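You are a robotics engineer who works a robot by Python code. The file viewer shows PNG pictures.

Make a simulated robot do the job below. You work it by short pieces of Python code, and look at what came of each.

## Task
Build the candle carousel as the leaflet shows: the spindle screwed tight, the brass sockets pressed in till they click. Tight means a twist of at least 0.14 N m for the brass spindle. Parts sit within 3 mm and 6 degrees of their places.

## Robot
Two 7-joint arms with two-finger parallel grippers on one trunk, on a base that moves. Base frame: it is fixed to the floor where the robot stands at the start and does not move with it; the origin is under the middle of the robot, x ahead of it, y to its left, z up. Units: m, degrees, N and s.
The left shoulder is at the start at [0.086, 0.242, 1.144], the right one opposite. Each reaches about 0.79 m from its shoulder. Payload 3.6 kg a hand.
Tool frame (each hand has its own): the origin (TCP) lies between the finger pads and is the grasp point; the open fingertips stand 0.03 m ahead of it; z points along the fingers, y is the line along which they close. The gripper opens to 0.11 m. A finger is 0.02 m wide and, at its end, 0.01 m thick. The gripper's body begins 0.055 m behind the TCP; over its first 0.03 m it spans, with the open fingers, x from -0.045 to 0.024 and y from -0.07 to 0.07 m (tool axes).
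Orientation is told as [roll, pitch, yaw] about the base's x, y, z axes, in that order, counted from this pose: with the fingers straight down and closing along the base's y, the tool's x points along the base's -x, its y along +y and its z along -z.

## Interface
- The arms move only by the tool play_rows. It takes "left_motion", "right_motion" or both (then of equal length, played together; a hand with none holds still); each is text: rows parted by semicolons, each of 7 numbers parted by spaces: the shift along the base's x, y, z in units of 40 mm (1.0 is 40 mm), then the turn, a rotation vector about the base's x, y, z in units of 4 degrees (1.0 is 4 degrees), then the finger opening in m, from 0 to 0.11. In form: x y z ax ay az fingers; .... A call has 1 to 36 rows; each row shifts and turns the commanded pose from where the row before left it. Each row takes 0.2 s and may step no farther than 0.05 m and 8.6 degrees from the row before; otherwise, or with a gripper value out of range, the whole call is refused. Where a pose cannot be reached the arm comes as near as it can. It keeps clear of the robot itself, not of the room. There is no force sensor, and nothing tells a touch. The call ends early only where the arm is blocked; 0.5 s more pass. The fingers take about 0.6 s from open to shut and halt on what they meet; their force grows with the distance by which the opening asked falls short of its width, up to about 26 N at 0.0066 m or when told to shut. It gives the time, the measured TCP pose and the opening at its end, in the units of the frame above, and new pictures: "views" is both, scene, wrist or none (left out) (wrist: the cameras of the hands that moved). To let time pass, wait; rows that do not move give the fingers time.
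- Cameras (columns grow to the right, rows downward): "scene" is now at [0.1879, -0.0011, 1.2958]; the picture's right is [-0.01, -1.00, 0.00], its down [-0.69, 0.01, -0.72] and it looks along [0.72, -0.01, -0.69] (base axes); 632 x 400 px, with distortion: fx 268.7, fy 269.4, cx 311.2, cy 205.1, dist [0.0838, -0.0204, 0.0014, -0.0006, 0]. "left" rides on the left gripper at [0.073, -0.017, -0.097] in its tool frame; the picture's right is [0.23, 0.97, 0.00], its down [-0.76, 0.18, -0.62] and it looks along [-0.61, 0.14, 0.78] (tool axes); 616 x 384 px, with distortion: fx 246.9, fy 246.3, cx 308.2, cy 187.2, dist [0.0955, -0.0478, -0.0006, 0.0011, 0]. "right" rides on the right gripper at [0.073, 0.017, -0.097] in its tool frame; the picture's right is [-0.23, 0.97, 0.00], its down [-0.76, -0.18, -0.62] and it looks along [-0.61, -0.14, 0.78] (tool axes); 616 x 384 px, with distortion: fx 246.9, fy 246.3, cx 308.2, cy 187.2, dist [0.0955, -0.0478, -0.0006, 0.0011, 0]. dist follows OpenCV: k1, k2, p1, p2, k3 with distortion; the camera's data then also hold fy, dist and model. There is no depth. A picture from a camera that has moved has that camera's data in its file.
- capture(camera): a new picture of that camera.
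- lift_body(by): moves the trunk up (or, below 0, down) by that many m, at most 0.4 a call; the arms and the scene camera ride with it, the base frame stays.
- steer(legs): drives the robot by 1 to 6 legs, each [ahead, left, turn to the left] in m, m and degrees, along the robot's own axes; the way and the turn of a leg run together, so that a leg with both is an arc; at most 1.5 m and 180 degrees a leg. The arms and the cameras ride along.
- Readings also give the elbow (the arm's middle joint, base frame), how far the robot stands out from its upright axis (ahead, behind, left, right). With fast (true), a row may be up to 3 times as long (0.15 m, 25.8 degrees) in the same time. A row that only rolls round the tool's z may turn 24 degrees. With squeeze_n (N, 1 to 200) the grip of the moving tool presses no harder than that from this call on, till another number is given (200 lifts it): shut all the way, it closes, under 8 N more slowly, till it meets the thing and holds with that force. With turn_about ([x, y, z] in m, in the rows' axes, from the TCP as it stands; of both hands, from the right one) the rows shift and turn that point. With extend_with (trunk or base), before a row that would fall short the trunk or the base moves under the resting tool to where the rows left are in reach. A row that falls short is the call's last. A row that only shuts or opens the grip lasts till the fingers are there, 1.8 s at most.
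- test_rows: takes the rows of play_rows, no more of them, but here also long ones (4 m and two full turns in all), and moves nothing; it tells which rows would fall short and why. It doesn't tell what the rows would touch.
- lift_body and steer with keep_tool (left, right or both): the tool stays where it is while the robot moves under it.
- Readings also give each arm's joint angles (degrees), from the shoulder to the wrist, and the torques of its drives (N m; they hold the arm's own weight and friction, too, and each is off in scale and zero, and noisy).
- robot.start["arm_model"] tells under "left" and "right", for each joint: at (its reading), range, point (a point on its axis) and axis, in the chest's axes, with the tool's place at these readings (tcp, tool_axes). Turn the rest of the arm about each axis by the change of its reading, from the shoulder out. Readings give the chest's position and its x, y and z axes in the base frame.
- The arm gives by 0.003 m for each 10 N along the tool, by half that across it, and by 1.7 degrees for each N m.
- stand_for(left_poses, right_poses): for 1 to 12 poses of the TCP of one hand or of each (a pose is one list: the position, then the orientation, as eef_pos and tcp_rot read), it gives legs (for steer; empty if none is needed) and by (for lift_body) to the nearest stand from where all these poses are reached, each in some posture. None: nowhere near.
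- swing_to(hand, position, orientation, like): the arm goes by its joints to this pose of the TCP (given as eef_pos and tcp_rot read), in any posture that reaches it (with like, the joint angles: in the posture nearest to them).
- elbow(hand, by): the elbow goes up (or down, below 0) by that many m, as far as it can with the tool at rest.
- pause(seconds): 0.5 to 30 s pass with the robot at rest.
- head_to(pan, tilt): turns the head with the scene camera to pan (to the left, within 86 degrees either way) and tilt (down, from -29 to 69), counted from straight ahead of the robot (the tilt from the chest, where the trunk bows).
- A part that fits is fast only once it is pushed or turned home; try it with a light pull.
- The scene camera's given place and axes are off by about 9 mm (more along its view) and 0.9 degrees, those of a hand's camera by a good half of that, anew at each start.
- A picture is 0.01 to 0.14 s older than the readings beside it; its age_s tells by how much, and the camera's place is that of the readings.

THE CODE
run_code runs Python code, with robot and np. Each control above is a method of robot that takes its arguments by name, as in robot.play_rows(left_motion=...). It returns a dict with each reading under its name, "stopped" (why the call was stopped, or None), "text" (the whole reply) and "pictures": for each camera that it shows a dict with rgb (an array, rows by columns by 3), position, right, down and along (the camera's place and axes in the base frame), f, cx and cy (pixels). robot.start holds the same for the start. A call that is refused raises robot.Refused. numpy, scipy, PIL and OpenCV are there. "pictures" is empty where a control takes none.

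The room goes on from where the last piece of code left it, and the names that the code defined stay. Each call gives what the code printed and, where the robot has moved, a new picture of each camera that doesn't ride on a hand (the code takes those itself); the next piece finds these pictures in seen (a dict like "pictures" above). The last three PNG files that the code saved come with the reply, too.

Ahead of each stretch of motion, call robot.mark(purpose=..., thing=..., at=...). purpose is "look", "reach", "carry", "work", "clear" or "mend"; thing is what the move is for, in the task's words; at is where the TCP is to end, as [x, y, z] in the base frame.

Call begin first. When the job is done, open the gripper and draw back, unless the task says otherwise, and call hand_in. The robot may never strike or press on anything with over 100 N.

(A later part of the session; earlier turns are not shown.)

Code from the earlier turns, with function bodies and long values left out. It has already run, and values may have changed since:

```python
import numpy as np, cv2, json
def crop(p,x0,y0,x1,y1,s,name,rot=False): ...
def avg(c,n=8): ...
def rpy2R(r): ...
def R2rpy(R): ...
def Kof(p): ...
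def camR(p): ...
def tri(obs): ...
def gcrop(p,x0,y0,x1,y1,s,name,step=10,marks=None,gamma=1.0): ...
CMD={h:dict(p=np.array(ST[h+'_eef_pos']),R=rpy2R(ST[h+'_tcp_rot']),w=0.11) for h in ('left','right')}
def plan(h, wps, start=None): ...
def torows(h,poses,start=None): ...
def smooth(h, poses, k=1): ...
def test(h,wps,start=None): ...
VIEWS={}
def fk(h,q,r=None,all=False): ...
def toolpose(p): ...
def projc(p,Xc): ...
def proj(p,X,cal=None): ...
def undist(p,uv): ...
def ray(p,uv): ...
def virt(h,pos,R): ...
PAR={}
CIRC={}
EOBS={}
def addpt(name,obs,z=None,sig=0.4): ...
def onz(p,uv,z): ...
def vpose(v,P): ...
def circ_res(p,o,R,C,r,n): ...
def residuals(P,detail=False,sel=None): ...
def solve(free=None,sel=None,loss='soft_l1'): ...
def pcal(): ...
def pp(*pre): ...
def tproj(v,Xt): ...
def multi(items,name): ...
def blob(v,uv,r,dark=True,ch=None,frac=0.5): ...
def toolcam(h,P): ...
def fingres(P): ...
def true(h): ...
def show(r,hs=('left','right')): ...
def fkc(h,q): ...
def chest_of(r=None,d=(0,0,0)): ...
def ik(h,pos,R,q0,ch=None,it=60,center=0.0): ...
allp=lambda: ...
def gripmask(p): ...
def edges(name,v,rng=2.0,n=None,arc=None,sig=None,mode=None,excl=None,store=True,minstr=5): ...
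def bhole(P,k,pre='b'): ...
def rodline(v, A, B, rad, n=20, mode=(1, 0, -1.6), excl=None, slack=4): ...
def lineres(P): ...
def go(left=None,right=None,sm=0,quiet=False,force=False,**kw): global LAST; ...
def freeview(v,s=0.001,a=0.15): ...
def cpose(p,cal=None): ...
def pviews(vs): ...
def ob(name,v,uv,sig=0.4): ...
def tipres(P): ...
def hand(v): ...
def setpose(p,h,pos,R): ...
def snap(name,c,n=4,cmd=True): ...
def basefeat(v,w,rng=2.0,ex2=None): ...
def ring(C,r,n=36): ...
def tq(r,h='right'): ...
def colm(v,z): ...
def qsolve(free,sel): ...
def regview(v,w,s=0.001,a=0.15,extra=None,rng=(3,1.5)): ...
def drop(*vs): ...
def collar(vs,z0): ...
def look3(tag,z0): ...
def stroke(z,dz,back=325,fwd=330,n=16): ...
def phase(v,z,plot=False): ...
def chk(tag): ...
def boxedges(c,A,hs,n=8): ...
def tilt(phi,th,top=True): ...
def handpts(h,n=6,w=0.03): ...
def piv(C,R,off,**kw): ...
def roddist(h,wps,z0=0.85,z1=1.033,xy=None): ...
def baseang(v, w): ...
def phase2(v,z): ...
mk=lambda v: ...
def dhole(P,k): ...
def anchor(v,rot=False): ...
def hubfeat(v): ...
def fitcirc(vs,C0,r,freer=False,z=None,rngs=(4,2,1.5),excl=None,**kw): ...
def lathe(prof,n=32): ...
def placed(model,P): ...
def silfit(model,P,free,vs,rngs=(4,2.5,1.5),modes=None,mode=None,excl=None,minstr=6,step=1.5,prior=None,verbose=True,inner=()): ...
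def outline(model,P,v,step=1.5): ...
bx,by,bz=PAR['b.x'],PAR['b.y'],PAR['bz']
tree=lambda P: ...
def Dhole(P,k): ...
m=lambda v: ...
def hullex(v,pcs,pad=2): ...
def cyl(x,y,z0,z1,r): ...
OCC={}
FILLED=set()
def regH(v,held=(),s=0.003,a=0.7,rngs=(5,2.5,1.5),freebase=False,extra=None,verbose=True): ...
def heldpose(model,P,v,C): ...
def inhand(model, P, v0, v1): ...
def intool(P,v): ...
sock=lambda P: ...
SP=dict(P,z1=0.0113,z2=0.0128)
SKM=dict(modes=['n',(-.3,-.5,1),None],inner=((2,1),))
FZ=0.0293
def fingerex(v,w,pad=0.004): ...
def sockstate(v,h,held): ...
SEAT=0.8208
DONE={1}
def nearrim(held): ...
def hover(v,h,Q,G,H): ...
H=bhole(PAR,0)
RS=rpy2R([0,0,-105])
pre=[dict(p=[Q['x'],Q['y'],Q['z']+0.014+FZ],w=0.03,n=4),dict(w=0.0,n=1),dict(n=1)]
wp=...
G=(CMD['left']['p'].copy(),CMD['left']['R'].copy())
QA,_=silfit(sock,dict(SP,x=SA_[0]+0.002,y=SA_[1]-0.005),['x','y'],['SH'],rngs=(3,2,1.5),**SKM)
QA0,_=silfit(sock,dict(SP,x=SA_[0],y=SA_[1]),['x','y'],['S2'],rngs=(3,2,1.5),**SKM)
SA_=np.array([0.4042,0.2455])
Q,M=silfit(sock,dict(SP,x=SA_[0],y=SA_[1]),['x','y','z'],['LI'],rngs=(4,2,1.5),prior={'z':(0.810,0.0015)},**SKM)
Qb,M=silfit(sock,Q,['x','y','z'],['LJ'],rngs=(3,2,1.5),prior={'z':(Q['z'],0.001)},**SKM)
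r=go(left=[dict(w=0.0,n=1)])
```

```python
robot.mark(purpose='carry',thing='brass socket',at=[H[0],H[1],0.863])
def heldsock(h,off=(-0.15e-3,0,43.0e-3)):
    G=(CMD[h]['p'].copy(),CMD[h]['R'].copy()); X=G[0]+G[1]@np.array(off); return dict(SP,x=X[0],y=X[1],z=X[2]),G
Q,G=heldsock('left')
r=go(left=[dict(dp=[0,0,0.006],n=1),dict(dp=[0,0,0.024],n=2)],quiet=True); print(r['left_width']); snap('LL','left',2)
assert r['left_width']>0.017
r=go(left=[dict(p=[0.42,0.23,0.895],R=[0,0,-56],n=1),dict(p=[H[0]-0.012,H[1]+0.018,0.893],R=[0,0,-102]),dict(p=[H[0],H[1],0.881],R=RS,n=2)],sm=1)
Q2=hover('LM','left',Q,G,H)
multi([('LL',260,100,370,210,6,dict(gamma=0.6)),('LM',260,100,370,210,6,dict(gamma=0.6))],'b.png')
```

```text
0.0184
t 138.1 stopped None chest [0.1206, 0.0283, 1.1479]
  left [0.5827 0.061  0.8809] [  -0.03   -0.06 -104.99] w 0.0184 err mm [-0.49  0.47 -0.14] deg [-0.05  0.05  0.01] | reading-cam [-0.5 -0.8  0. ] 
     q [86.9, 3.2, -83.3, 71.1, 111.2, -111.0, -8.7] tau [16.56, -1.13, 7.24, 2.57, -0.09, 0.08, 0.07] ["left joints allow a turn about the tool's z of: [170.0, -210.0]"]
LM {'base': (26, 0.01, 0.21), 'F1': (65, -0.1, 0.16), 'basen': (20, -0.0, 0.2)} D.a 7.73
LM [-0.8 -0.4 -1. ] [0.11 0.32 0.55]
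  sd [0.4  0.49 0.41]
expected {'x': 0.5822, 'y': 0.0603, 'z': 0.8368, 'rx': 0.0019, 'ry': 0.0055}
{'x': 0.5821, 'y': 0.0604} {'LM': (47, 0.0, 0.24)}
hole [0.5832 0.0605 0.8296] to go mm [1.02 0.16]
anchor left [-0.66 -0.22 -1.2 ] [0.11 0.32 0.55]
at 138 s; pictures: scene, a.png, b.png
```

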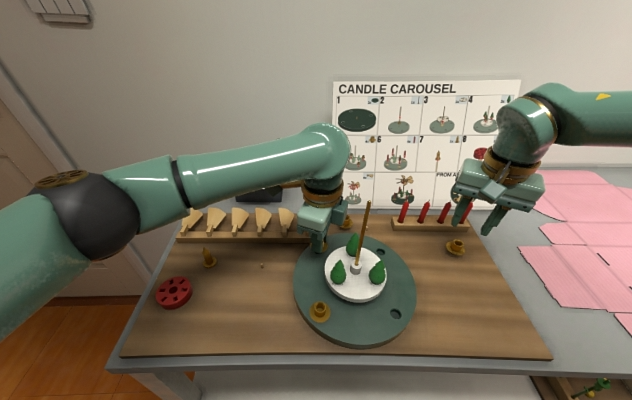

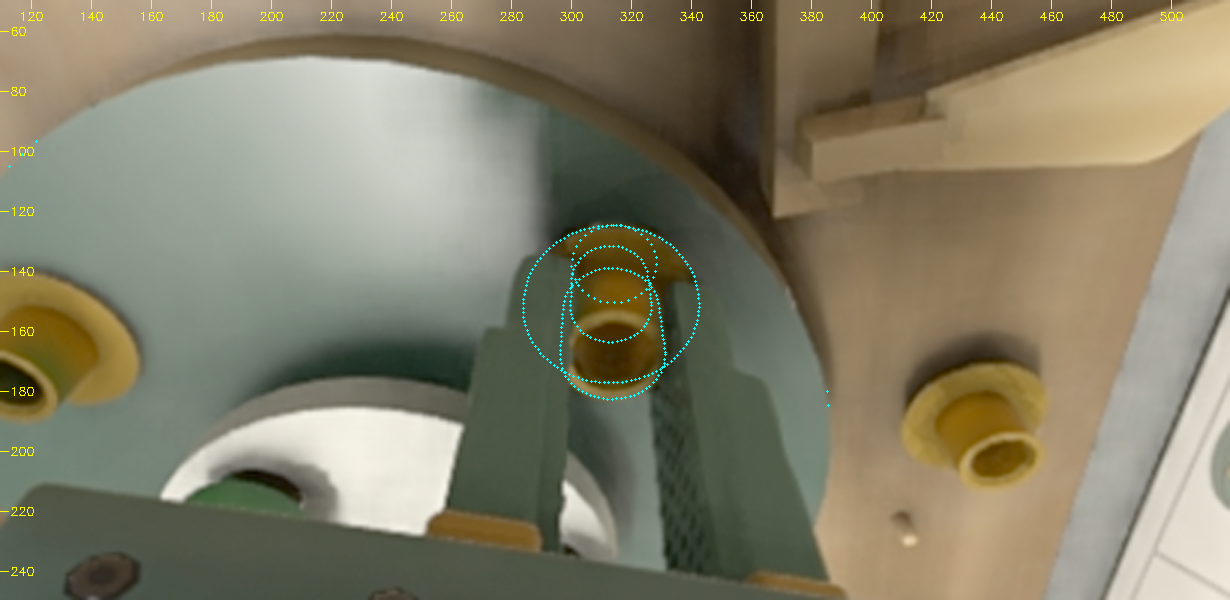

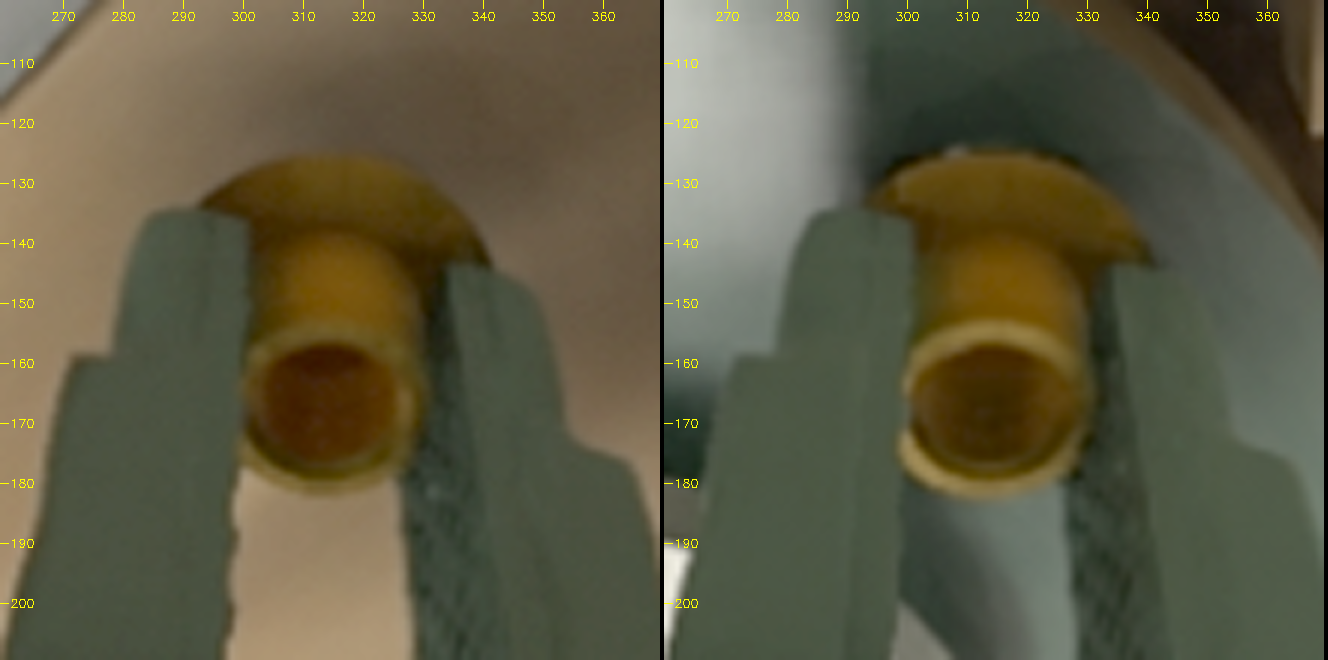

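```python
def seat(h,Q2,v,H,k,tag,press=0.009):
    HT=(Q2,hand(v)); d=H[:2]-[Q2['x'],Q2['y']]; FILLED.add(f'B{k}'); dz=SEAT-Q2['z']
    go(**{h:[dict(dp=[d[0],d[1],0.833-Q2['z']],n=2),dict(dp=[0,0,-0.009],n=3)]},quiet=True)
    robot.mark(purpose='work',thing='brass socket',at=[H[0],H[1],0.863])
    go(**{h:[dict(dp=[0,0,SEAT-0.824-press],n=4)]})
    Q3=sockstate(tag+'1',h,HT)
    if Q3['z']>SEAT+0.0012: print('NOT HOME'); return HT,False
    t,_=hand(tag+'1'); up=t[2]-CMD[h]['p'][2]
    go(**{h:[dict(dp=[0,0,up-0.001],n=2),dict(dp=[0,0,0.0035],n=2)]})
    Q4=sockstate(tag+'2',h,HT); ok=abs(Q4['z']-Q3['z'])<0.0007; print('HOLDS' if ok else 'CAME OUT'); return HT,ok
HT,ok=seat('left',Q2,'LM',H,0,'LN')
multi([('LN1',150,60,470,250,2,dict(gamma=0.7,step=50)),('LN2',150,60,470,250,2,dict(gamma=0.7,step=50))] if 'LN2' in VIEWS else [('LN1',150,60,470,250,3,dict(gamma=0.7,step=50))],'a.png')
```

```text
t 140.3 stopped None chest [0.1175, 0.0288, 1.1489]
  left [0.5839 0.0609 0.8657] [   0.03    0.27 -104.94] w 0.0184 err mm [ 0.35  0.44 10.87] deg [ 0.25 -0.1   0.06] | reading-cam [-0.8 -1.   0.4] 
     q [85.0, 2.5, -83.5, 69.2, 108.5, -109.4, -10.7] tau [8.38, -2.46, 2.43, 0.71, -0.26, 0.92, -0.07] ["left joints allow a turn about the tool's z of: [160.0, -210.0]"]
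LN1 hand-cmd [-0.59  1.22  9.87] hand z 0.8647 socket 0.5829 0.0619 flange underside over base mm 3.31 slid in hand mm -0.07
t 141.3 stopped None chest [0.1211, 0.0282, 1.1475]
  left [0.5846 0.0604 0.8661] [  -0.44    0.1  -104.88] w 0.0184 err mm [ 1.1  -0.04 -1.02] deg [0.21 0.39 0.13] | reading-cam [-1.1 -0.6  0.2] 
     q [85.3, 2.7, -83.5, 69.5, 109.3, -109.9, -10.2] tau [22.1, -2.64, 10.16, 2.14, -0.63, 0.25, -0.03] ["left joints allow a turn about the tool's z of: [160.0, -210.0]"]
LN2 hand-cmd [-0.39  1.2  -2.54] hand z 0.8646 socket 0.5828 0.0619 flange underside over base mm 3.37 slid in hand mm 0.02
HOLDS
at 141 s; pictures: scene, a.png
```

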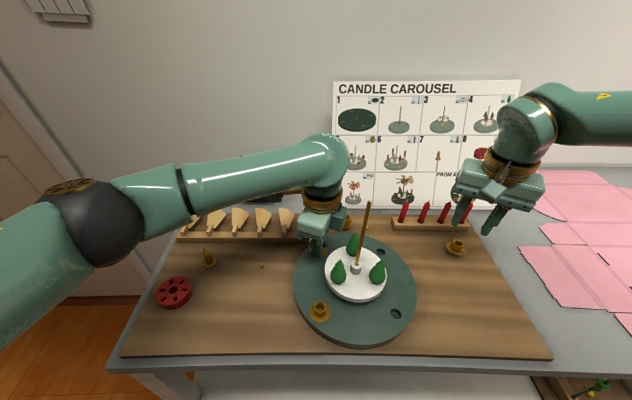

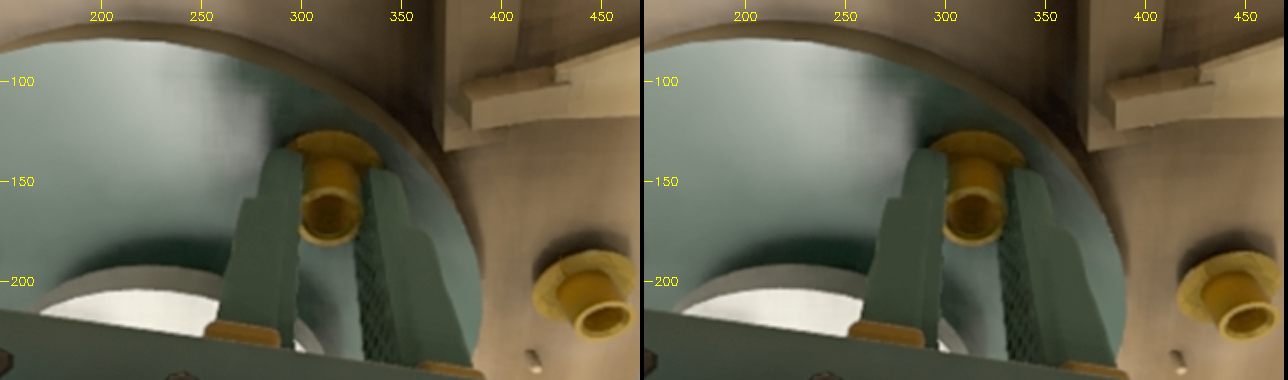

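```python
OCC['sFL']=placed(sock,dict(SP,x=H[0],y=H[1],z=SEAT)); DONE.add(0)
CAP=np.array([PAR['captip.x'],PAR['captip.y']])
robot.mark(purpose='clear',thing='brass socket',at=[*CAP,0.915])
r=go(left=[dict(dp=[0,0,-0.0015],w=0.032,n=1)],quiet=True)
r=go(left=[dict(dp=[0,0,0.03],n=2),dict(p=[0.575,0.10,0.925],R=[0,0,-95],n=2),dict(p=[CAP[0],CAP[1]-0.015,0.925],R=[0,0,-45]),dict(p=[*CAP,0.912],R=[0,0,-40],w=0.03,n=2)],sm=1)
snap('LO','left',6); snap('SO','scene',6); snap('RO','right',6)
SD_=np.array([PAR['sD.x'],PAR['sD.y']])
Q,M=silfit(sock,dict(SP,x=SD_[0],y=SD_[1]),['x','y','z'],['RO'],rngs=(4,2,1.5),prior={'z':(0.810,0.0015)},**SKM)
multi([('RO',260,60,370,170,6,dict(gamma=0.7,marks=outline(sock,Q,'RO'))),('SO',295,225,345,270,12,dict(gamma=0.7,marks=outline(sock,dict(SP,x=H[0],y=H[1],z=SEAT),'SO')))],'a.png')
gcrop(VIEWS['LO'],0,0,616,260,2,'b.png',50,marks=proj('LO',allp()),gamma=0.7)
```

```text
t 145.3 stopped None chest [0.1204, 0.0285, 1.1469]
  left [0.5419 0.2796 0.9151] [ -0.22  -0.19 -40.27] w 0.0302 err mm [ 1.59 -0.77  3.07] deg [-0.29  0.   -0.27] | reading-cam [-1.4 -0.5 -0.6] 
     q [95.0, 41.8, -89.3, 99.8, 119.1, -106.1, 44.6] tau [15.77, -0.13, 7.5, 1.04, 0.09, -0.05, 0.05] ["left joints allow a turn about the tool's z of: [240.0, -150.0]"]
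{'x': 0.6373, 'y': -0.2273, 'z': 0.8112} {'RO': (117, -0.05, 0.28)}
at 145 s; pictures: scene, a.png, b.png
```

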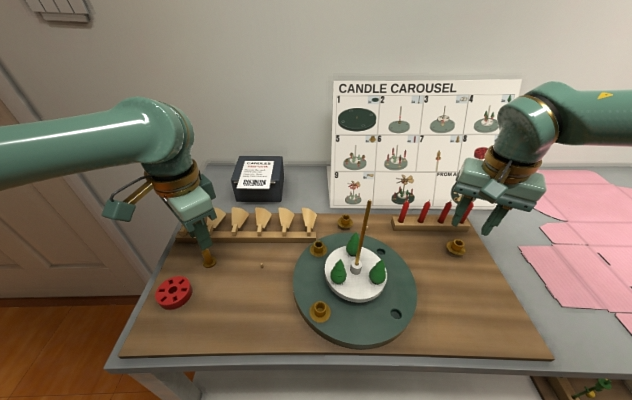

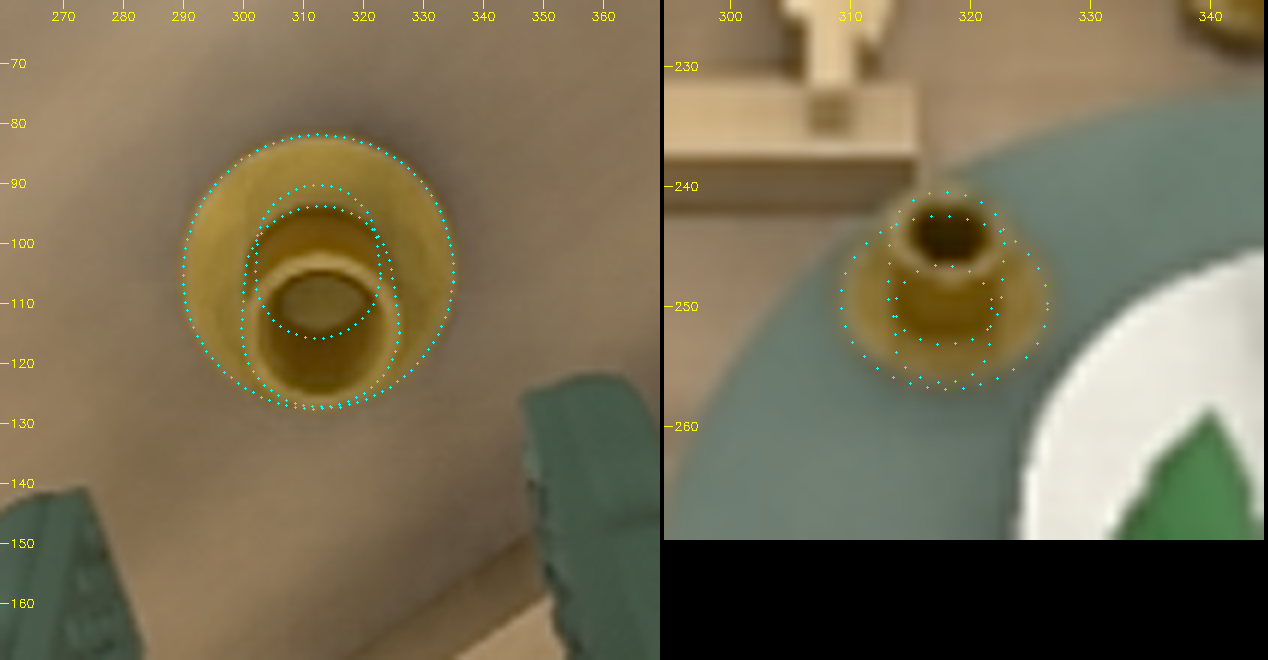

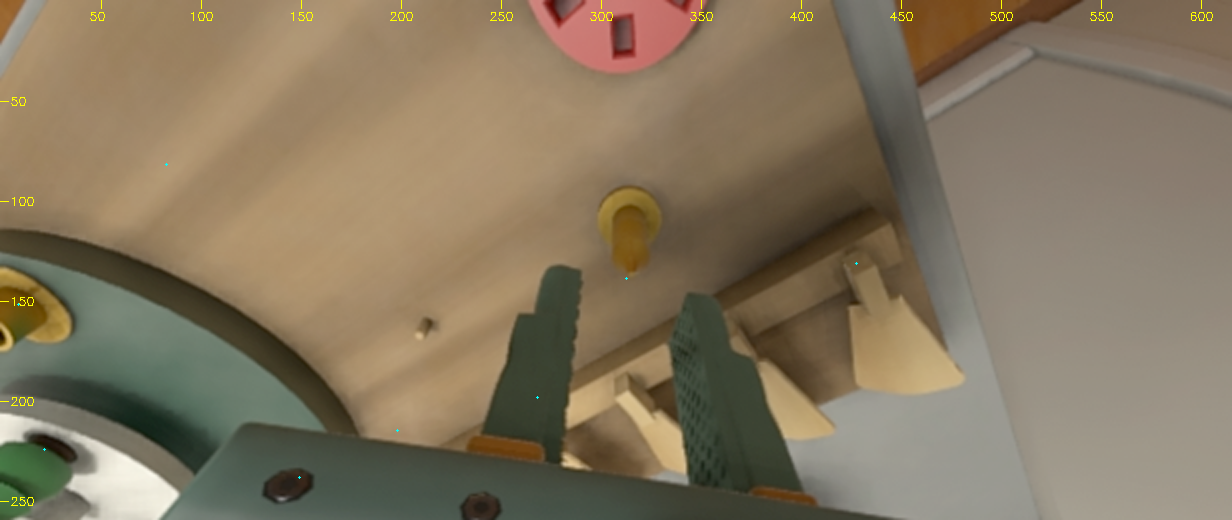

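```python
def picksock(h,Q,tag):
    robot.mark(purpose='reach',thing='brass socket',at=[Q['x'],Q['y'],0.8545])
    z=Q['z']+0.0145+FZ; dz=CMD[h]['p'][2]-z
    wp=([dict(p=[Q['x'],Q['y'],z+0.02],w=0.032,v=0.025)] if dz>0.04 else [])+[dict(p=[Q['x'],Q['y'],z],w=0.03,n=2 if dz>0.04 else 3)]
    go(**{h:wp},quiet=True); snap(tag+'0',h,3)
    r=go(**{h:[dict(w=0.0,n=1)]},quiet=True); snap(tag+'1',h,3); print('width',r[h+'_width'])
    Qh,G=heldsock(h,(0,0,0.0438))
    multi([(tag+'0',260,100,370,210,6,dict(gamma=0.6,marks=outline(sock,Qh,tag+'0'))),(tag+'1',260,100,370,210,6,dict(gamma=0.6,marks=outline(sock,Qh,tag+'1')))],'b.png')
    return Qh,G
H=bhole(PAR,2); RS=rpy2R([0,0,25])
wp=[dict(dp=[0,0,0.006],n=1),dict(dp=[0,0,0.026],n=2),dict(p=[0.61,-0.215,0.893],R=[0,0,-14],n=1),dict(p=[H[0]+0.012,H[1]-0.022,0.891],R=[0,0,22]),dict(p=[H[0],H[1],0.881],R=RS,n=2)]
test('right',[dict(p=[Q['x'],Q['y'],0.855])]+wp+[dict(dp=[0,0,-0.03])])
Qh,G=picksock('right',Q,'RP'); print(roddist('right',[dict(w=0.02)]+wp+[dict(dp=[0,0,-0.02]),dict(w=0.036)]))
```

```text
14 rows: every row is in reach
width 0.0178
[150, 150, 150, 150, 143, 128, 102, 80, 55, 54, 47, 41, 41, 41]
at 147 s; pictures: scene, b.png
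```

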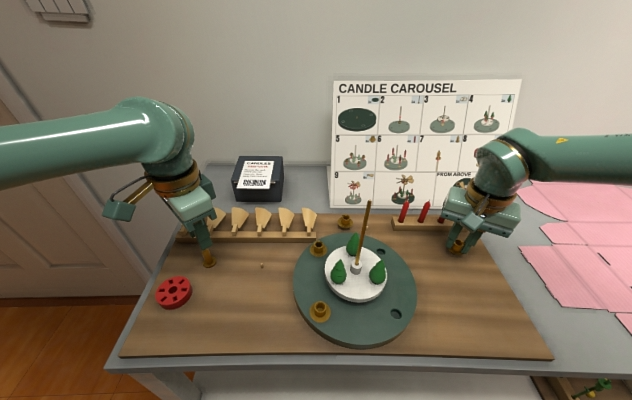

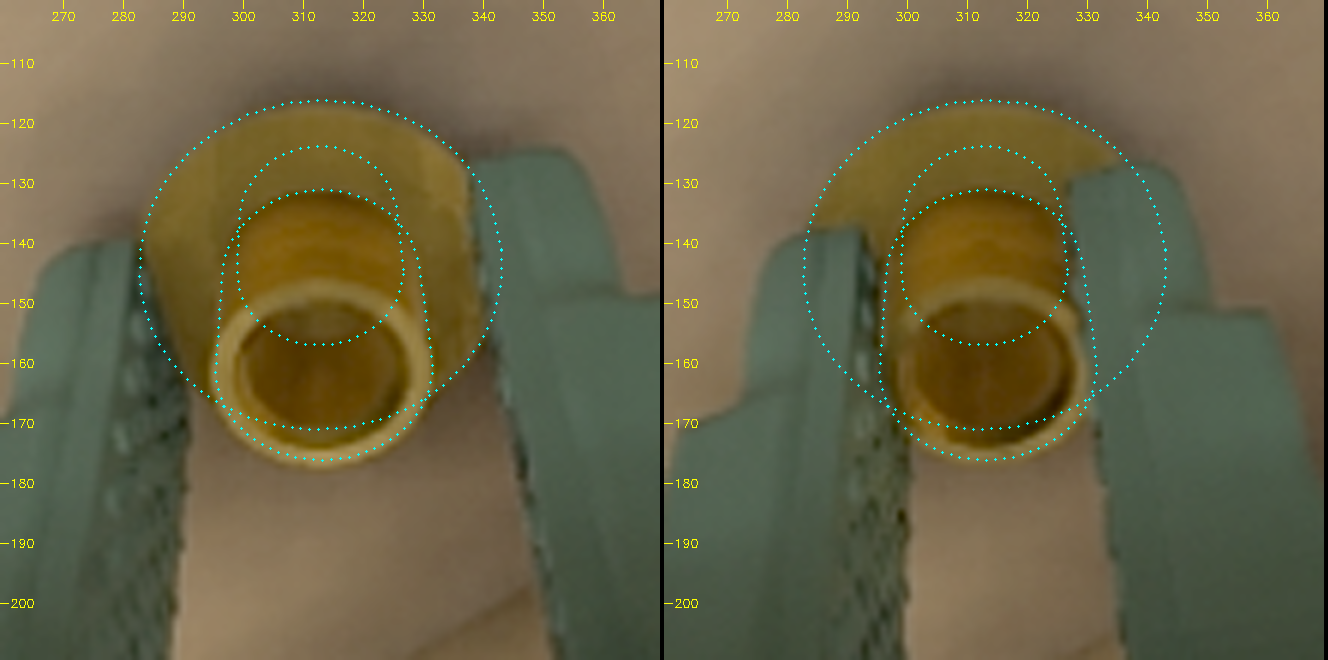

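```python
robot.mark(purpose='carry',thing='brass socket',at=[H[0],H[1],0.863])
r=go(right=wp[:2],quiet=True,squeeze_n=18); print(r['right_width']); assert r['right_width']>0.017
r=go(right=wp[2:],sm=1)
Qh,_=Qh,G
Q2=hover('RQ','right',dict(Qh,z=Qh['z']+0.0008),G,H)
```

```text
0.0185
t 150.5 stopped None chest [0.1204, 0.0285, 1.1467]
  right [ 0.4664 -0.0842  0.8813] [-0.01  0.02 24.66] w 0.0185 err mm [-2.98  0.03  0.27] deg [-0.02  0.02 -0.34] | reading-cam [ 0.7  0.2 -0.2] 
     q [116.3, 36.5, -122.6, 124.4, -113.6, 75.5, -134.1] tau [13.98, -0.21, 6.28, 0.35, 0.02, -0.07, 0.03] ["right joints allow a turn about the tool's z of: [340.0, -40.0]"]
RQ {'base': (24, 0.0, 0.17), 'F1': (65, -0.0, 0.15)} D.a 7.73
RQ [-2.4  0.5  1.2] [-0.35  0.11 -0.56]
  sd [0.86 0.37 0.95]
expected {'x': 0.4669, 'y': -0.0853, 'z': 0.839, 'rx': -0.006, 'ry': 0.002}
{'x': 0.4667, 'y': -0.0854} {'RQ': (55, -0.12, 0.27)}
hole [ 0.4694 -0.0843  0.8296] to go mm [2.7  1.13]
anchor right [-2.42 -0.77  0.95] [-0.35  0.11 -0.56]
at 150 s; pictures: scene, a.png
```

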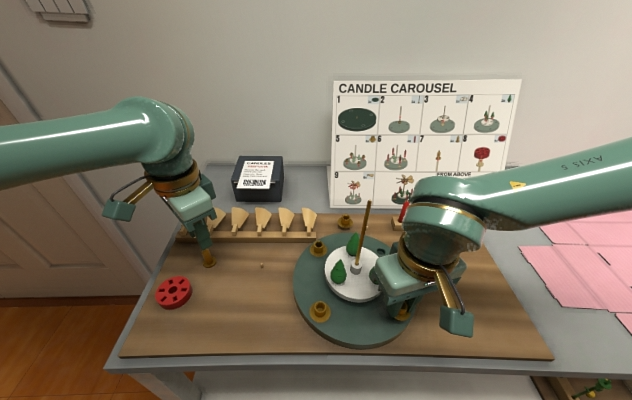

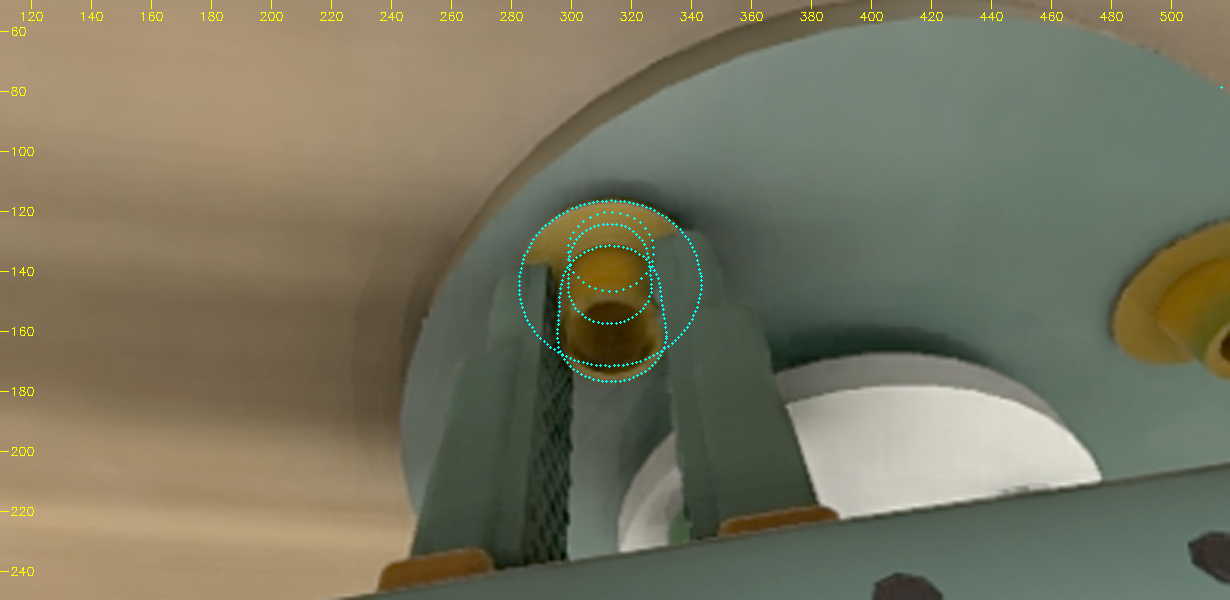

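```python
CIRC['Dn']=CIRC['D']; CIRC['base2']=CIRC['base']
def nearrim(held):
    def f(v,g):
        o,Rv=vpose(v,PAR); d=np.hypot(o[0]-PAR['b.x'],o[1]-PAR['b.y'])
        fe=fingerex(v,VIEWS[v].get('w',0.11),0.003) or (lambda q:False)
        for k in DONE:
            C=bhole(PAR,k)
            if ((C-o)@Rv)[2]<0.03: continue
            e2=hullex(v,list(held)+[V for n,x in OCC.items() if not n.startswith('s') for V in x]+cyl(C[0],C[1],0.834,0.8502,0.0098)+cyl(bx,by,0.847,0.859,PAR['d.R']))
            edges(f'F{k}',v,rng=g,arc=(0,130),excl=lambda q:fe(q) or e2(q),mode=(-1,0,0.8),minstr=10,sig=0.5)
        e1=hullex(v,list(held)+[V for x in OCC.values() for V in x]); ex=lambda q:fe(q) or e1(q)
        if d>PAR['d.R']+0.03: edges('Dn',v,rng=g,n=100,arc=(0,np.degrees(np.arccos(PAR['d.R']/d))-10),excl=ex,mode=(-.3,-.3,-.4),minstr=8,sig=0.8)
        if d<PAR['b.R']+0.02: return
        lim=np.degrees(np.arccos(PAR['b.R']/d))
        edges('basen',v,rng=g,n=200,arc=(0,lim-12),excl=ex,mode=(0,-0.3,-0.7),minstr=3)
        if ('base',v) not in EOBS or len(EOBS[('base',v)][0])<35: edges('base2',v,rng=g,n=200,arc=(lim+8,lim+45),excl=ex,mode=(1,0,-0.5),minstr=4)
    return f
pcs=placed(sock,Q2)
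for rr in ((5,3),(2,1.5)): M=regH('RQ',held=pcs,extra=nearrim(pcs),s=0.002,a=0.3,rngs=rr)
P=inhand(sock,dict(Qh,z=Qh['z']+0.0008),G,'RQ'); Q2,_=silfit(sock,P,['x','y'],['RQ'],rngs=(3,2,1.5),**SKM); print('to go',(H[:2]-[Q2['x'],Q2['y']])*1000); anchor('RQ')
allm=lambda v:proj(v,np.r_[ring([bx,by,bz],PAR['b.R'],240),ring([bx,by,0.8105],PAR['b.R'],240),ring([bx,by,0.8585],PAR['d.R'],120),np.concatenate([ring(CIRC[f'F{k}'](PAR)[0],0.018,50) for k in DONE])])
gcrop(VIEWS['RQ'],220,30,600,250,4,'a.png',20,marks=allm('RQ'),gamma=0.7)
```

```text
RQ {'base': (26, -0.02, 0.12), 'F1': (65, -0.15, 0.21), 'Dn': (17, -0.17, 0.84), 'basen': (35, 0.01, 0.2), 'base2': (21, -0.04, 0.15)} D.a 7.73
RQ [-1.2  0.7 -2.4] [ 0.38 -0.2  -0.41]
  sd [0.43 0.25 0.4 ]
RQ {'base': (26, -0.01, 0.12), 'F1': (65, -0.16, 0.21), 'Dn': (17, -0.25, 0.42), 'basen': (35, 0.03, 0.19), 'base2': (21, -0.05, 0.15)} D.a 7.73
RQ [-0.1 -0.  -0.2] [ 0.03 -0.02 -0.03]
  sd [0.41 0.24 0.38]
{'x': 0.4661, 'y': -0.0842} {'RQ': (55, -0.12, 0.27)}
to go [ 3.3236 -0.0411]
anchor right [-0.79  0.86 -2.14] [ 0.07 -0.1  -1.  ]
at 150 s; pictures: a.png
```

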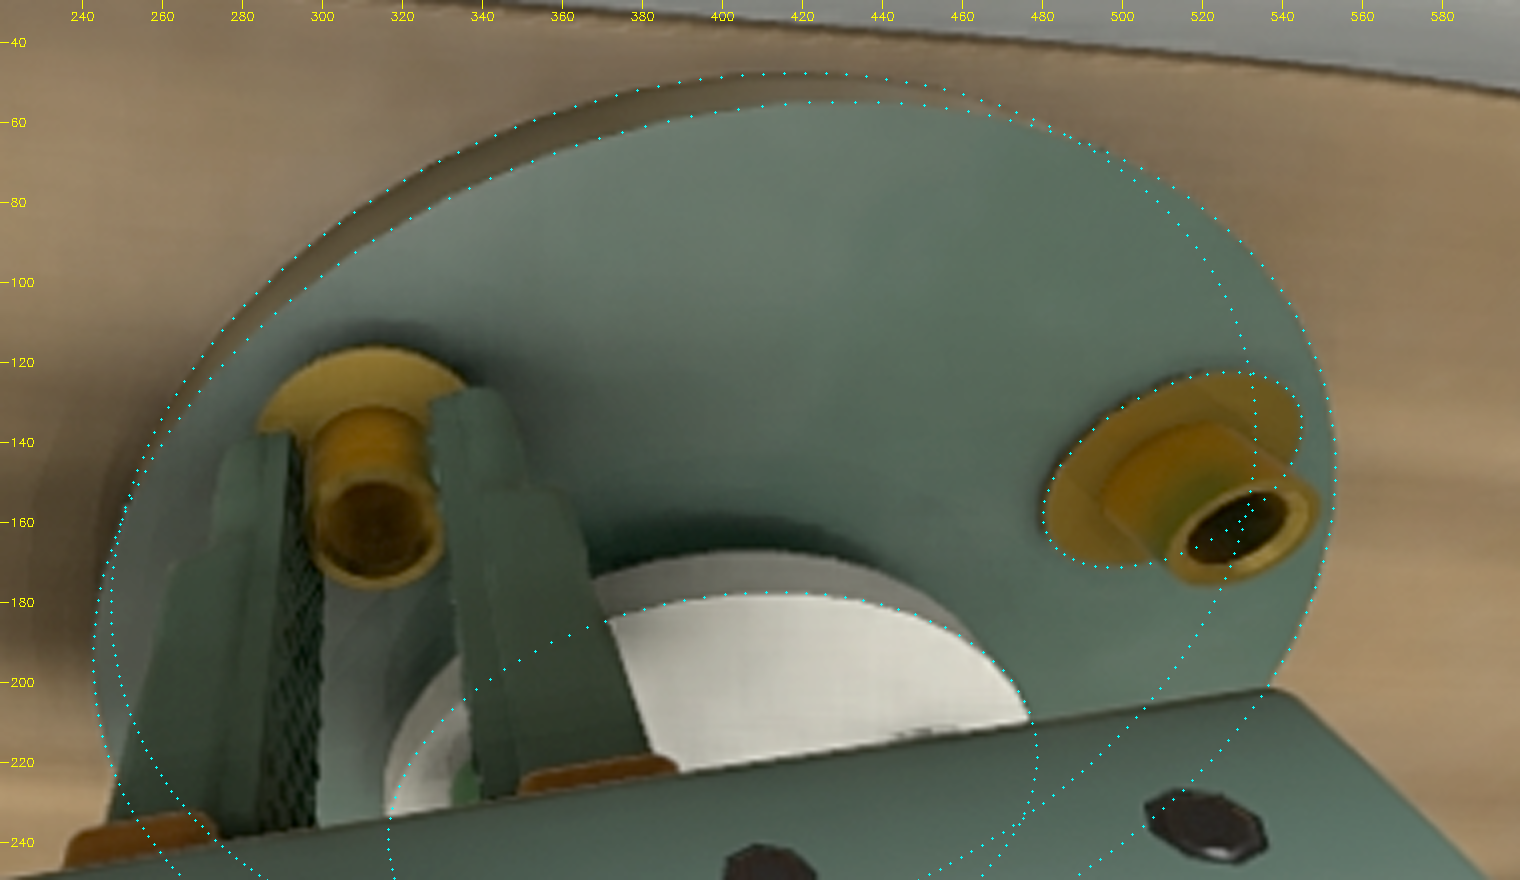

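```python
FLZ=[SEAT+0.0125]
for k in range(4): CIRC[f'F{k}']=lambda P,k=k:(bhole(P,k)*[1,1,0]+[0,0,FLZ[0]],0.018)
DONE={1}; H0=bhole(PAR,0)
for dzf in (0,-0.001,-0.002):
    FLZ[0]=SEAT+0.0125+dzf
    P=inhand(sock,HT[0],HT[1],'LN2'); pcs=placed(sock,P)
    for rr in ((2.5,1.5),(1.5,)): regH('LN2',held=pcs,extra=nearrim(pcs),s=0.005,a=0.8,rngs=rr,verbose=False)
    P=inhand(sock,HT[0],HT[1],'LN2'); print(dzf,'FL socket minus hole',((np.array([P['x'],P['y']])-H0[:2])*1000).round(2),round(P['z'],4),R2rpy(hand('LN2')[1]).round(2),end='  ')
    pcs=placed(sock,Q2)
    for rr in ((2.5,1.5),(1.5,)): regH('RQ',held=pcs,extra=nearrim(pcs),s=0.005,a=0.8,rngs=rr,verbose=False)
    P=inhand(sock,dict(Qh,z=Qh['z']+0.0008),G,'RQ'); print('| NR to go',((H[:2]-[P['x'],P['y']])*1000).round(2),round(P['z'],4),R2rpy(hand('RQ')[1]).round(2))
DONE={0,1}
```

```text
0 FL socket minus hole [-1.24  1.31] 0.8198 [  -0.97    0.36 -104.17]  | NR to go [ 3.13 -0.15] 0.8368 [ 0.03 -0.13 23.99]
-0.001 FL socket minus hole [-0.72  0.76] 0.8189 [  -1.43    0.76 -104.7 ]  | NR to go [2.38 0.35] 0.8362 [ 0.26 -0.09 24.52]
-0.002 FL socket minus hole [-0.07  0.17] 0.8182 [  -1.8     0.95 -105.28]  | NR to go [1.71 0.8 ] 0.8359 [ 0.39  0.02 25.01]
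at 150 s; pictures: none, as the robot has not moved
```

```python
FLZ[0]=SEAT+0.0108; pcs=placed(sock,Q2)
regH('RQ',held=pcs,extra=nearrim(pcs),s=0.003,a=0.3,rngs=(1.5,1.5))
Q2=inhand(sock,dict(Qh,z=Qh['z']+0.0008),G,'RQ'); print((H[:2]-[Q2['x'],Q2['y']])*1000,Q2['z']); anchor('RQ')
HT,ok=seat('right',Q2,'RQ',H,2,'RR',press=0.008)
gcrop(VIEWS['RR2' if 'RR2' in VIEWS else 'RR1'],220,30,600,250,3,'a.png',20,gamma=0.7)
```

```text
RQ {'base': (25, -0.15, 0.19), 'F1': (61, -0.13, 0.55), 'Dn': (19, 0.05, 0.66), 'basen': (35, 0.02, 0.24), 'base2': (21, -0.11, 0.18)} D.a 7.73
RQ [-0.2  0.3  0. ] [-0.    0.01 -0.14]
  sd [0.45 0.27 0.37]
[1.8887 0.6532] 0.8358931567367514
anchor right [ 1.47 -1.   -0.92] [ 0.34  0.19 -0.14]
t 152.6 stopped None chest [0.1191, 0.0283, 1.147]
  right [ 0.469  -0.0835  0.8644] [-0.12 -0.03 25.09] w 0.0183 err mm [-0.58  1.02  8.58] deg [-0.09 -0.08  0.09] | reading-cam [0.5 0.6 0.4] 
     q [114.0, 35.6, -123.6, 122.8, -115.4, 73.9, -133.7] tau [8.34, -2.06, 2.04, 0.65, -0.12, -0.58, 0.06] ["right joints allow a turn about the tool's z of: [340.0, -40.0]"]
RR1 hand-cmd [ 0.67 -0.06  5.45] hand z 0.8612 socket 0.4696 -0.0843 flange underside over base mm -0.12 slid in hand mm -0.08
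t 153.7 stopped None chest [0.1216, 0.0287, 1.1465]
  right [ 0.4687 -0.0834  0.8661] [ 0.01  0.01 25.13] w 0.0183 err mm [-0.85  1.13  2.33] deg [0.01 0.02 0.13] | reading-cam [ 0.9  0.5 -1.3] 
     q [114.1, 35.8, -123.5, 123.1, -115.4, 74.0, -133.7] tau [16.01, 0.06, 6.49, 1.51, 0.24, 0.22, -0.02] ["right joints allow a turn about the tool's z of: [340.0, -40.0]"]
RR2 hand-cmd [ 0.73 -0.11 -2.47] hand z 0.8613 socket 0.4697 -0.0843 flange underside over base mm -0.09 slid in hand mm -0.09
HOLDS
at 154 s; pictures: scene, a.png
```

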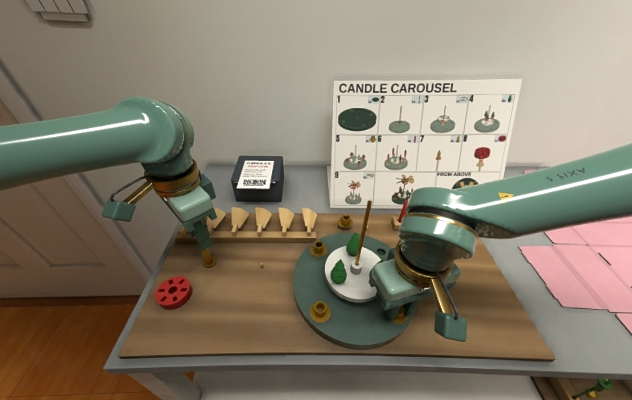

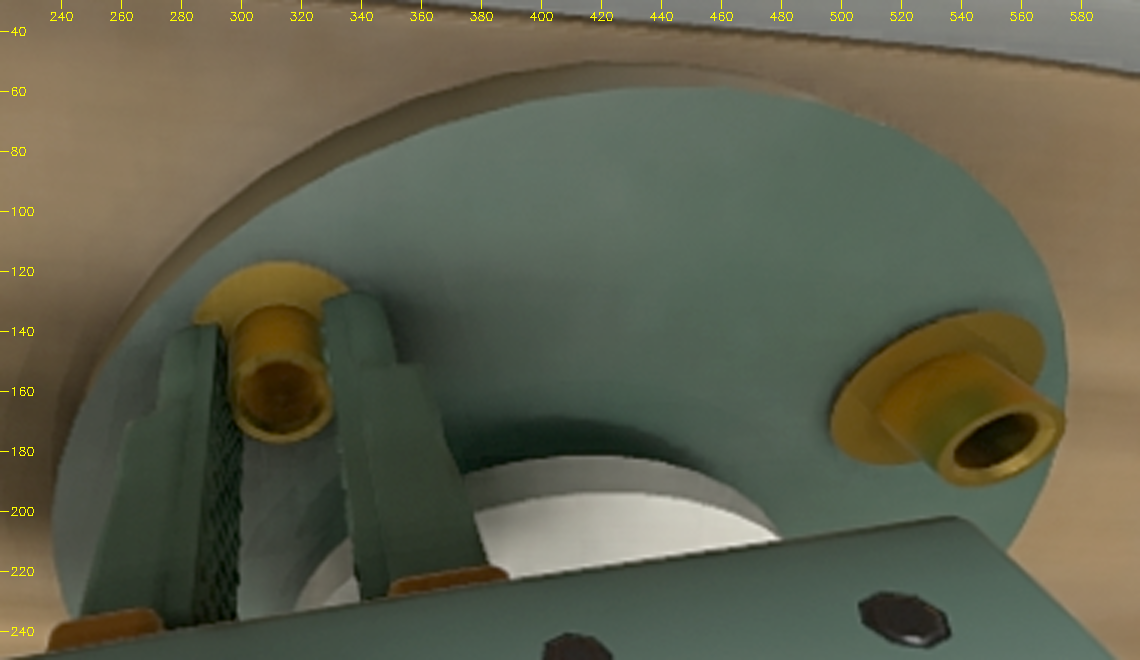

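```python
SEAT=0.8195; FLZ[0]=0.8316
OCC['sNR']=placed(sock,dict(SP,x=H[0],y=H[1],z=SEAT)); DONE.add(2)
robot.mark(purpose='clear',thing='brass socket',at=[H[0],H[1],0.892])
r=go(right=[dict(dp=[0,0,-0.0015],w=0.032,n=1)],quiet=True)
SC=np.array([0.6788,0.0064])
wp=[dict(dp=[0,0,0.03],n=2),dict(p=[0.53,-0.125,0.905],R=[0,0,15],n=2),dict(p=[0.625,-0.085,0.91],R=[0,0,0]),dict(p=[0.67,-0.012,0.90],R=[0,0,-14],w=0.036),dict(p=[*SC,0.886],R=[0,0,-16],n=2)]
print(roddist('right',wp)); test('right',wp+[dict(dp=[0,0,-0.032])])
r=go(right=wp[:1],quiet=True)
robot.mark(purpose='reach',thing='brass socket',at=[*SC,0.855])
r=go(right=wp[1:],sm=1)
snap('RS','right',5); snap('SS','scene',8); regview('SS',0,extra=hubfeat); drop('SS')
Q,M=silfit(sock,dict(SP,x=SC[0],y=SC[1]),['x','y','z'],['RS'],rngs=(4,2,1.5),prior={'z':(0.810,0.0015)},**SKM)
for k in (0,1,2):
    C=bhole(PAR,k); silfit(sock,dict(SP,x=C[0],y=C[1],z=SEAT),['z'],['SS'],rngs=(2,1.5),modes=['n',(-1,0,0.8),(-1,0,0.8)])
multi([('RS',260,70,370,180,6,dict(gamma=0.7,marks=outline(sock,Q,'RS'))),('SS',295,230,420,335,6,dict(gamma=0.7))],'a.png')
```

```text
[41, 41, 38, 52, 46, 49, 36, 19, 27, 57, 68, 79]
13 rows: every row is in reach
t 157.7 stopped None chest [0.1212, 0.0287, 1.1467]
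  right [0.6776 0.0061 0.8884] [ -0.07  -0.15 -16.2 ] w 0.0364 err mm [-1.22 -0.26  2.41] deg [-0.1  -0.13 -0.2 ] | reading-cam [0.7 2.3 0.2] 
     q [105.5, 8.1, -115.6, 56.1, -96.5, 86.0, -138.0] tau [20.8, 0.82, 5.13, -1.37, -0.17, -0.11, 0.05] ["right joints allow a turn about the tool's z of: [310.0, -30.0]"]
{'x': 0.6799, 'y': 0.0051, 'z': 0.8098} {'RS': (137, -0.02, 0.29)}
{'z': 0.8217} {'SS': (30, 0.09, 0.2)}
{'z': 0.8209} {'SS': (38, 0.02, 0.19)}
{'z': 0.821} {'SS': (42, -0.01, 0.23)}
at 158 s; pictures: scene, a.png
```

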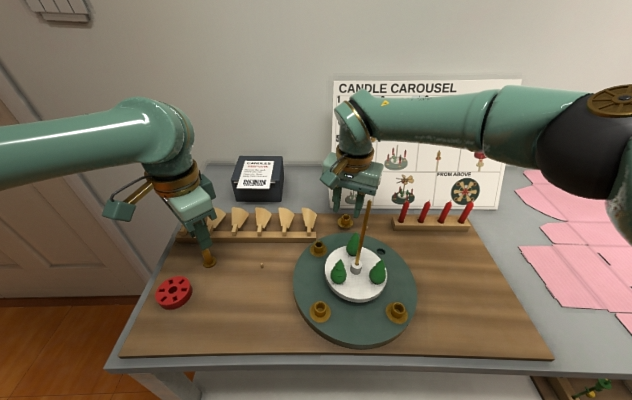

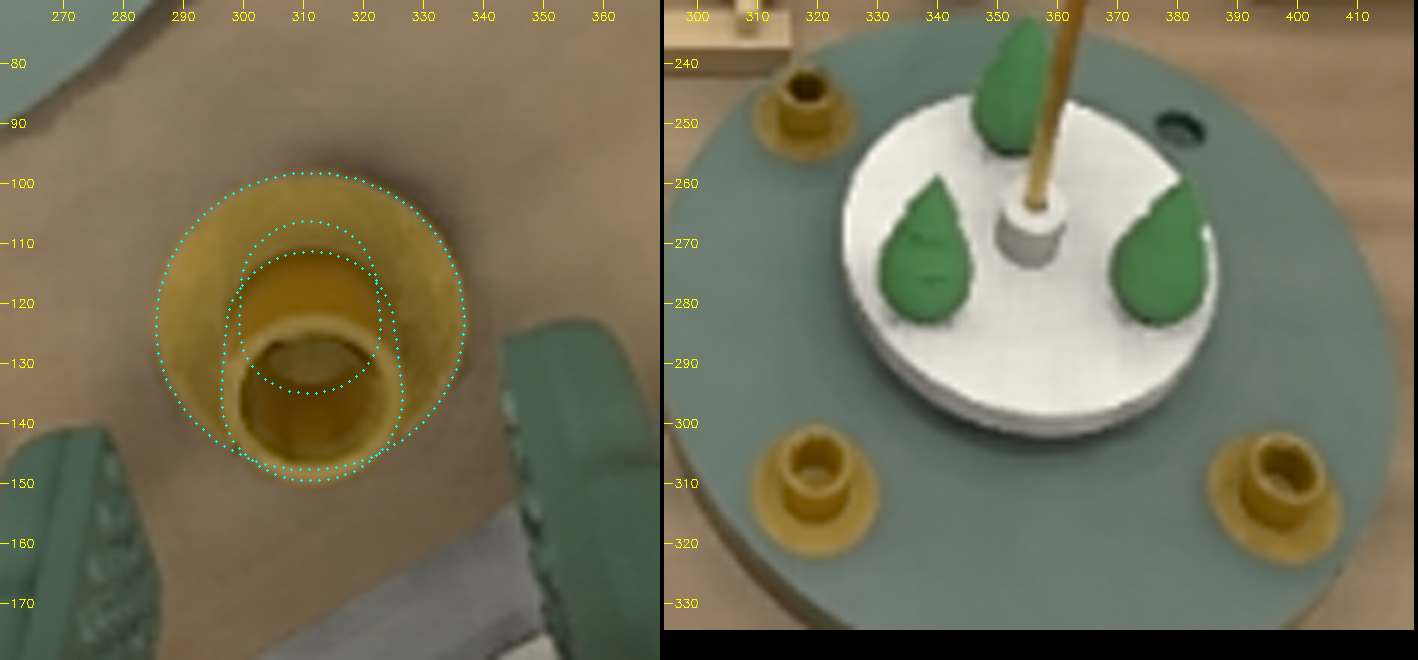

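```python
H=bhole(PAR,3); RS=rpy2R([0,0,15])
Qh,G=picksock('right',Q,'RT')
wp=[dict(dp=[0,0,0.006],n=1),dict(dp=[0,0,0.026],n=2),dict(p=[0.672,-0.025,0.89],R=[0,0,-8],n=1),dict(p=[0.655,-0.058,0.888],R=[0,0,8],n=2),dict(p=[H[0]+0.024,H[1]+0.004,0.884],R=RS,n=2)]
fin=[dict(p=[H[0],H[1],0.881]),dict(dp=[0,0,-0.028])]
d=roddist('right',[dict(w=0.02)]+wp+fin+[dict(w=0.036)]); print(d); test('right',wp+fin); assert min(d)>25
robot.mark(purpose='carry',thing='brass socket',at=[H[0],H[1],0.863])
r=go(right=wp[:2],quiet=True); print(r['right_width']); assert r['right_width']>0.017
r=go(right=wp[2:],sm=1)
Q2=hover('RU','right',Qh,G,H)
```

```text
width 0.0185
[79, 79, 79, 79, 45, 36, 35, 34, 42, 35, 35, 35]
10 rows: every row is in reach
0.0185
t 162.0 stopped None chest [0.1212, 0.0287, 1.1466]
  right [ 0.6221 -0.0645  0.8858] [ 0.23 -0.11 14.72] w 0.0185 err mm [-0.55  0.27  1.78] deg [ 0.25 -0.05 -0.28] | reading-cam [ 0.1  1.9 -0.5] 
     q [110.9, 25.7, -118.2, 85.2, -100.6, 79.5, -155.7] tau [17.8, -0.63, 6.53, -0.72, -0.03, 0.04, -0.03] ["right joints allow a turn about the tool's z of: [350.0, -10.0]"]
RU {'base': (42, -0.22, 0.27), 'D': (19, -0.08, 0.16), 'B3': (32, -0.12, 0.22), 'F0': (40, 0.09, 0.65)} D.a 7.73
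RU [-0.9  2.1  0.3] [-0.07 -0.38 -0.34]
  sd [0.18 0.23 0.15]
expected {'x': 0.6227, 'y': -0.0632, 'z': 0.841, 'rx': -0.0012, 'ry': -0.0067}
{'x': 0.6227, 'y': -0.0634} {'RU': (50, -0.12, 0.22)}
hole [ 0.5987 -0.0687  0.8296] to go mm [-24.07  -5.36]
anchor right [-0.25  1.58  0.76] [-0.07 -0.38 -0.34]
at 162 s; pictures: scene, b.png, a.png
```

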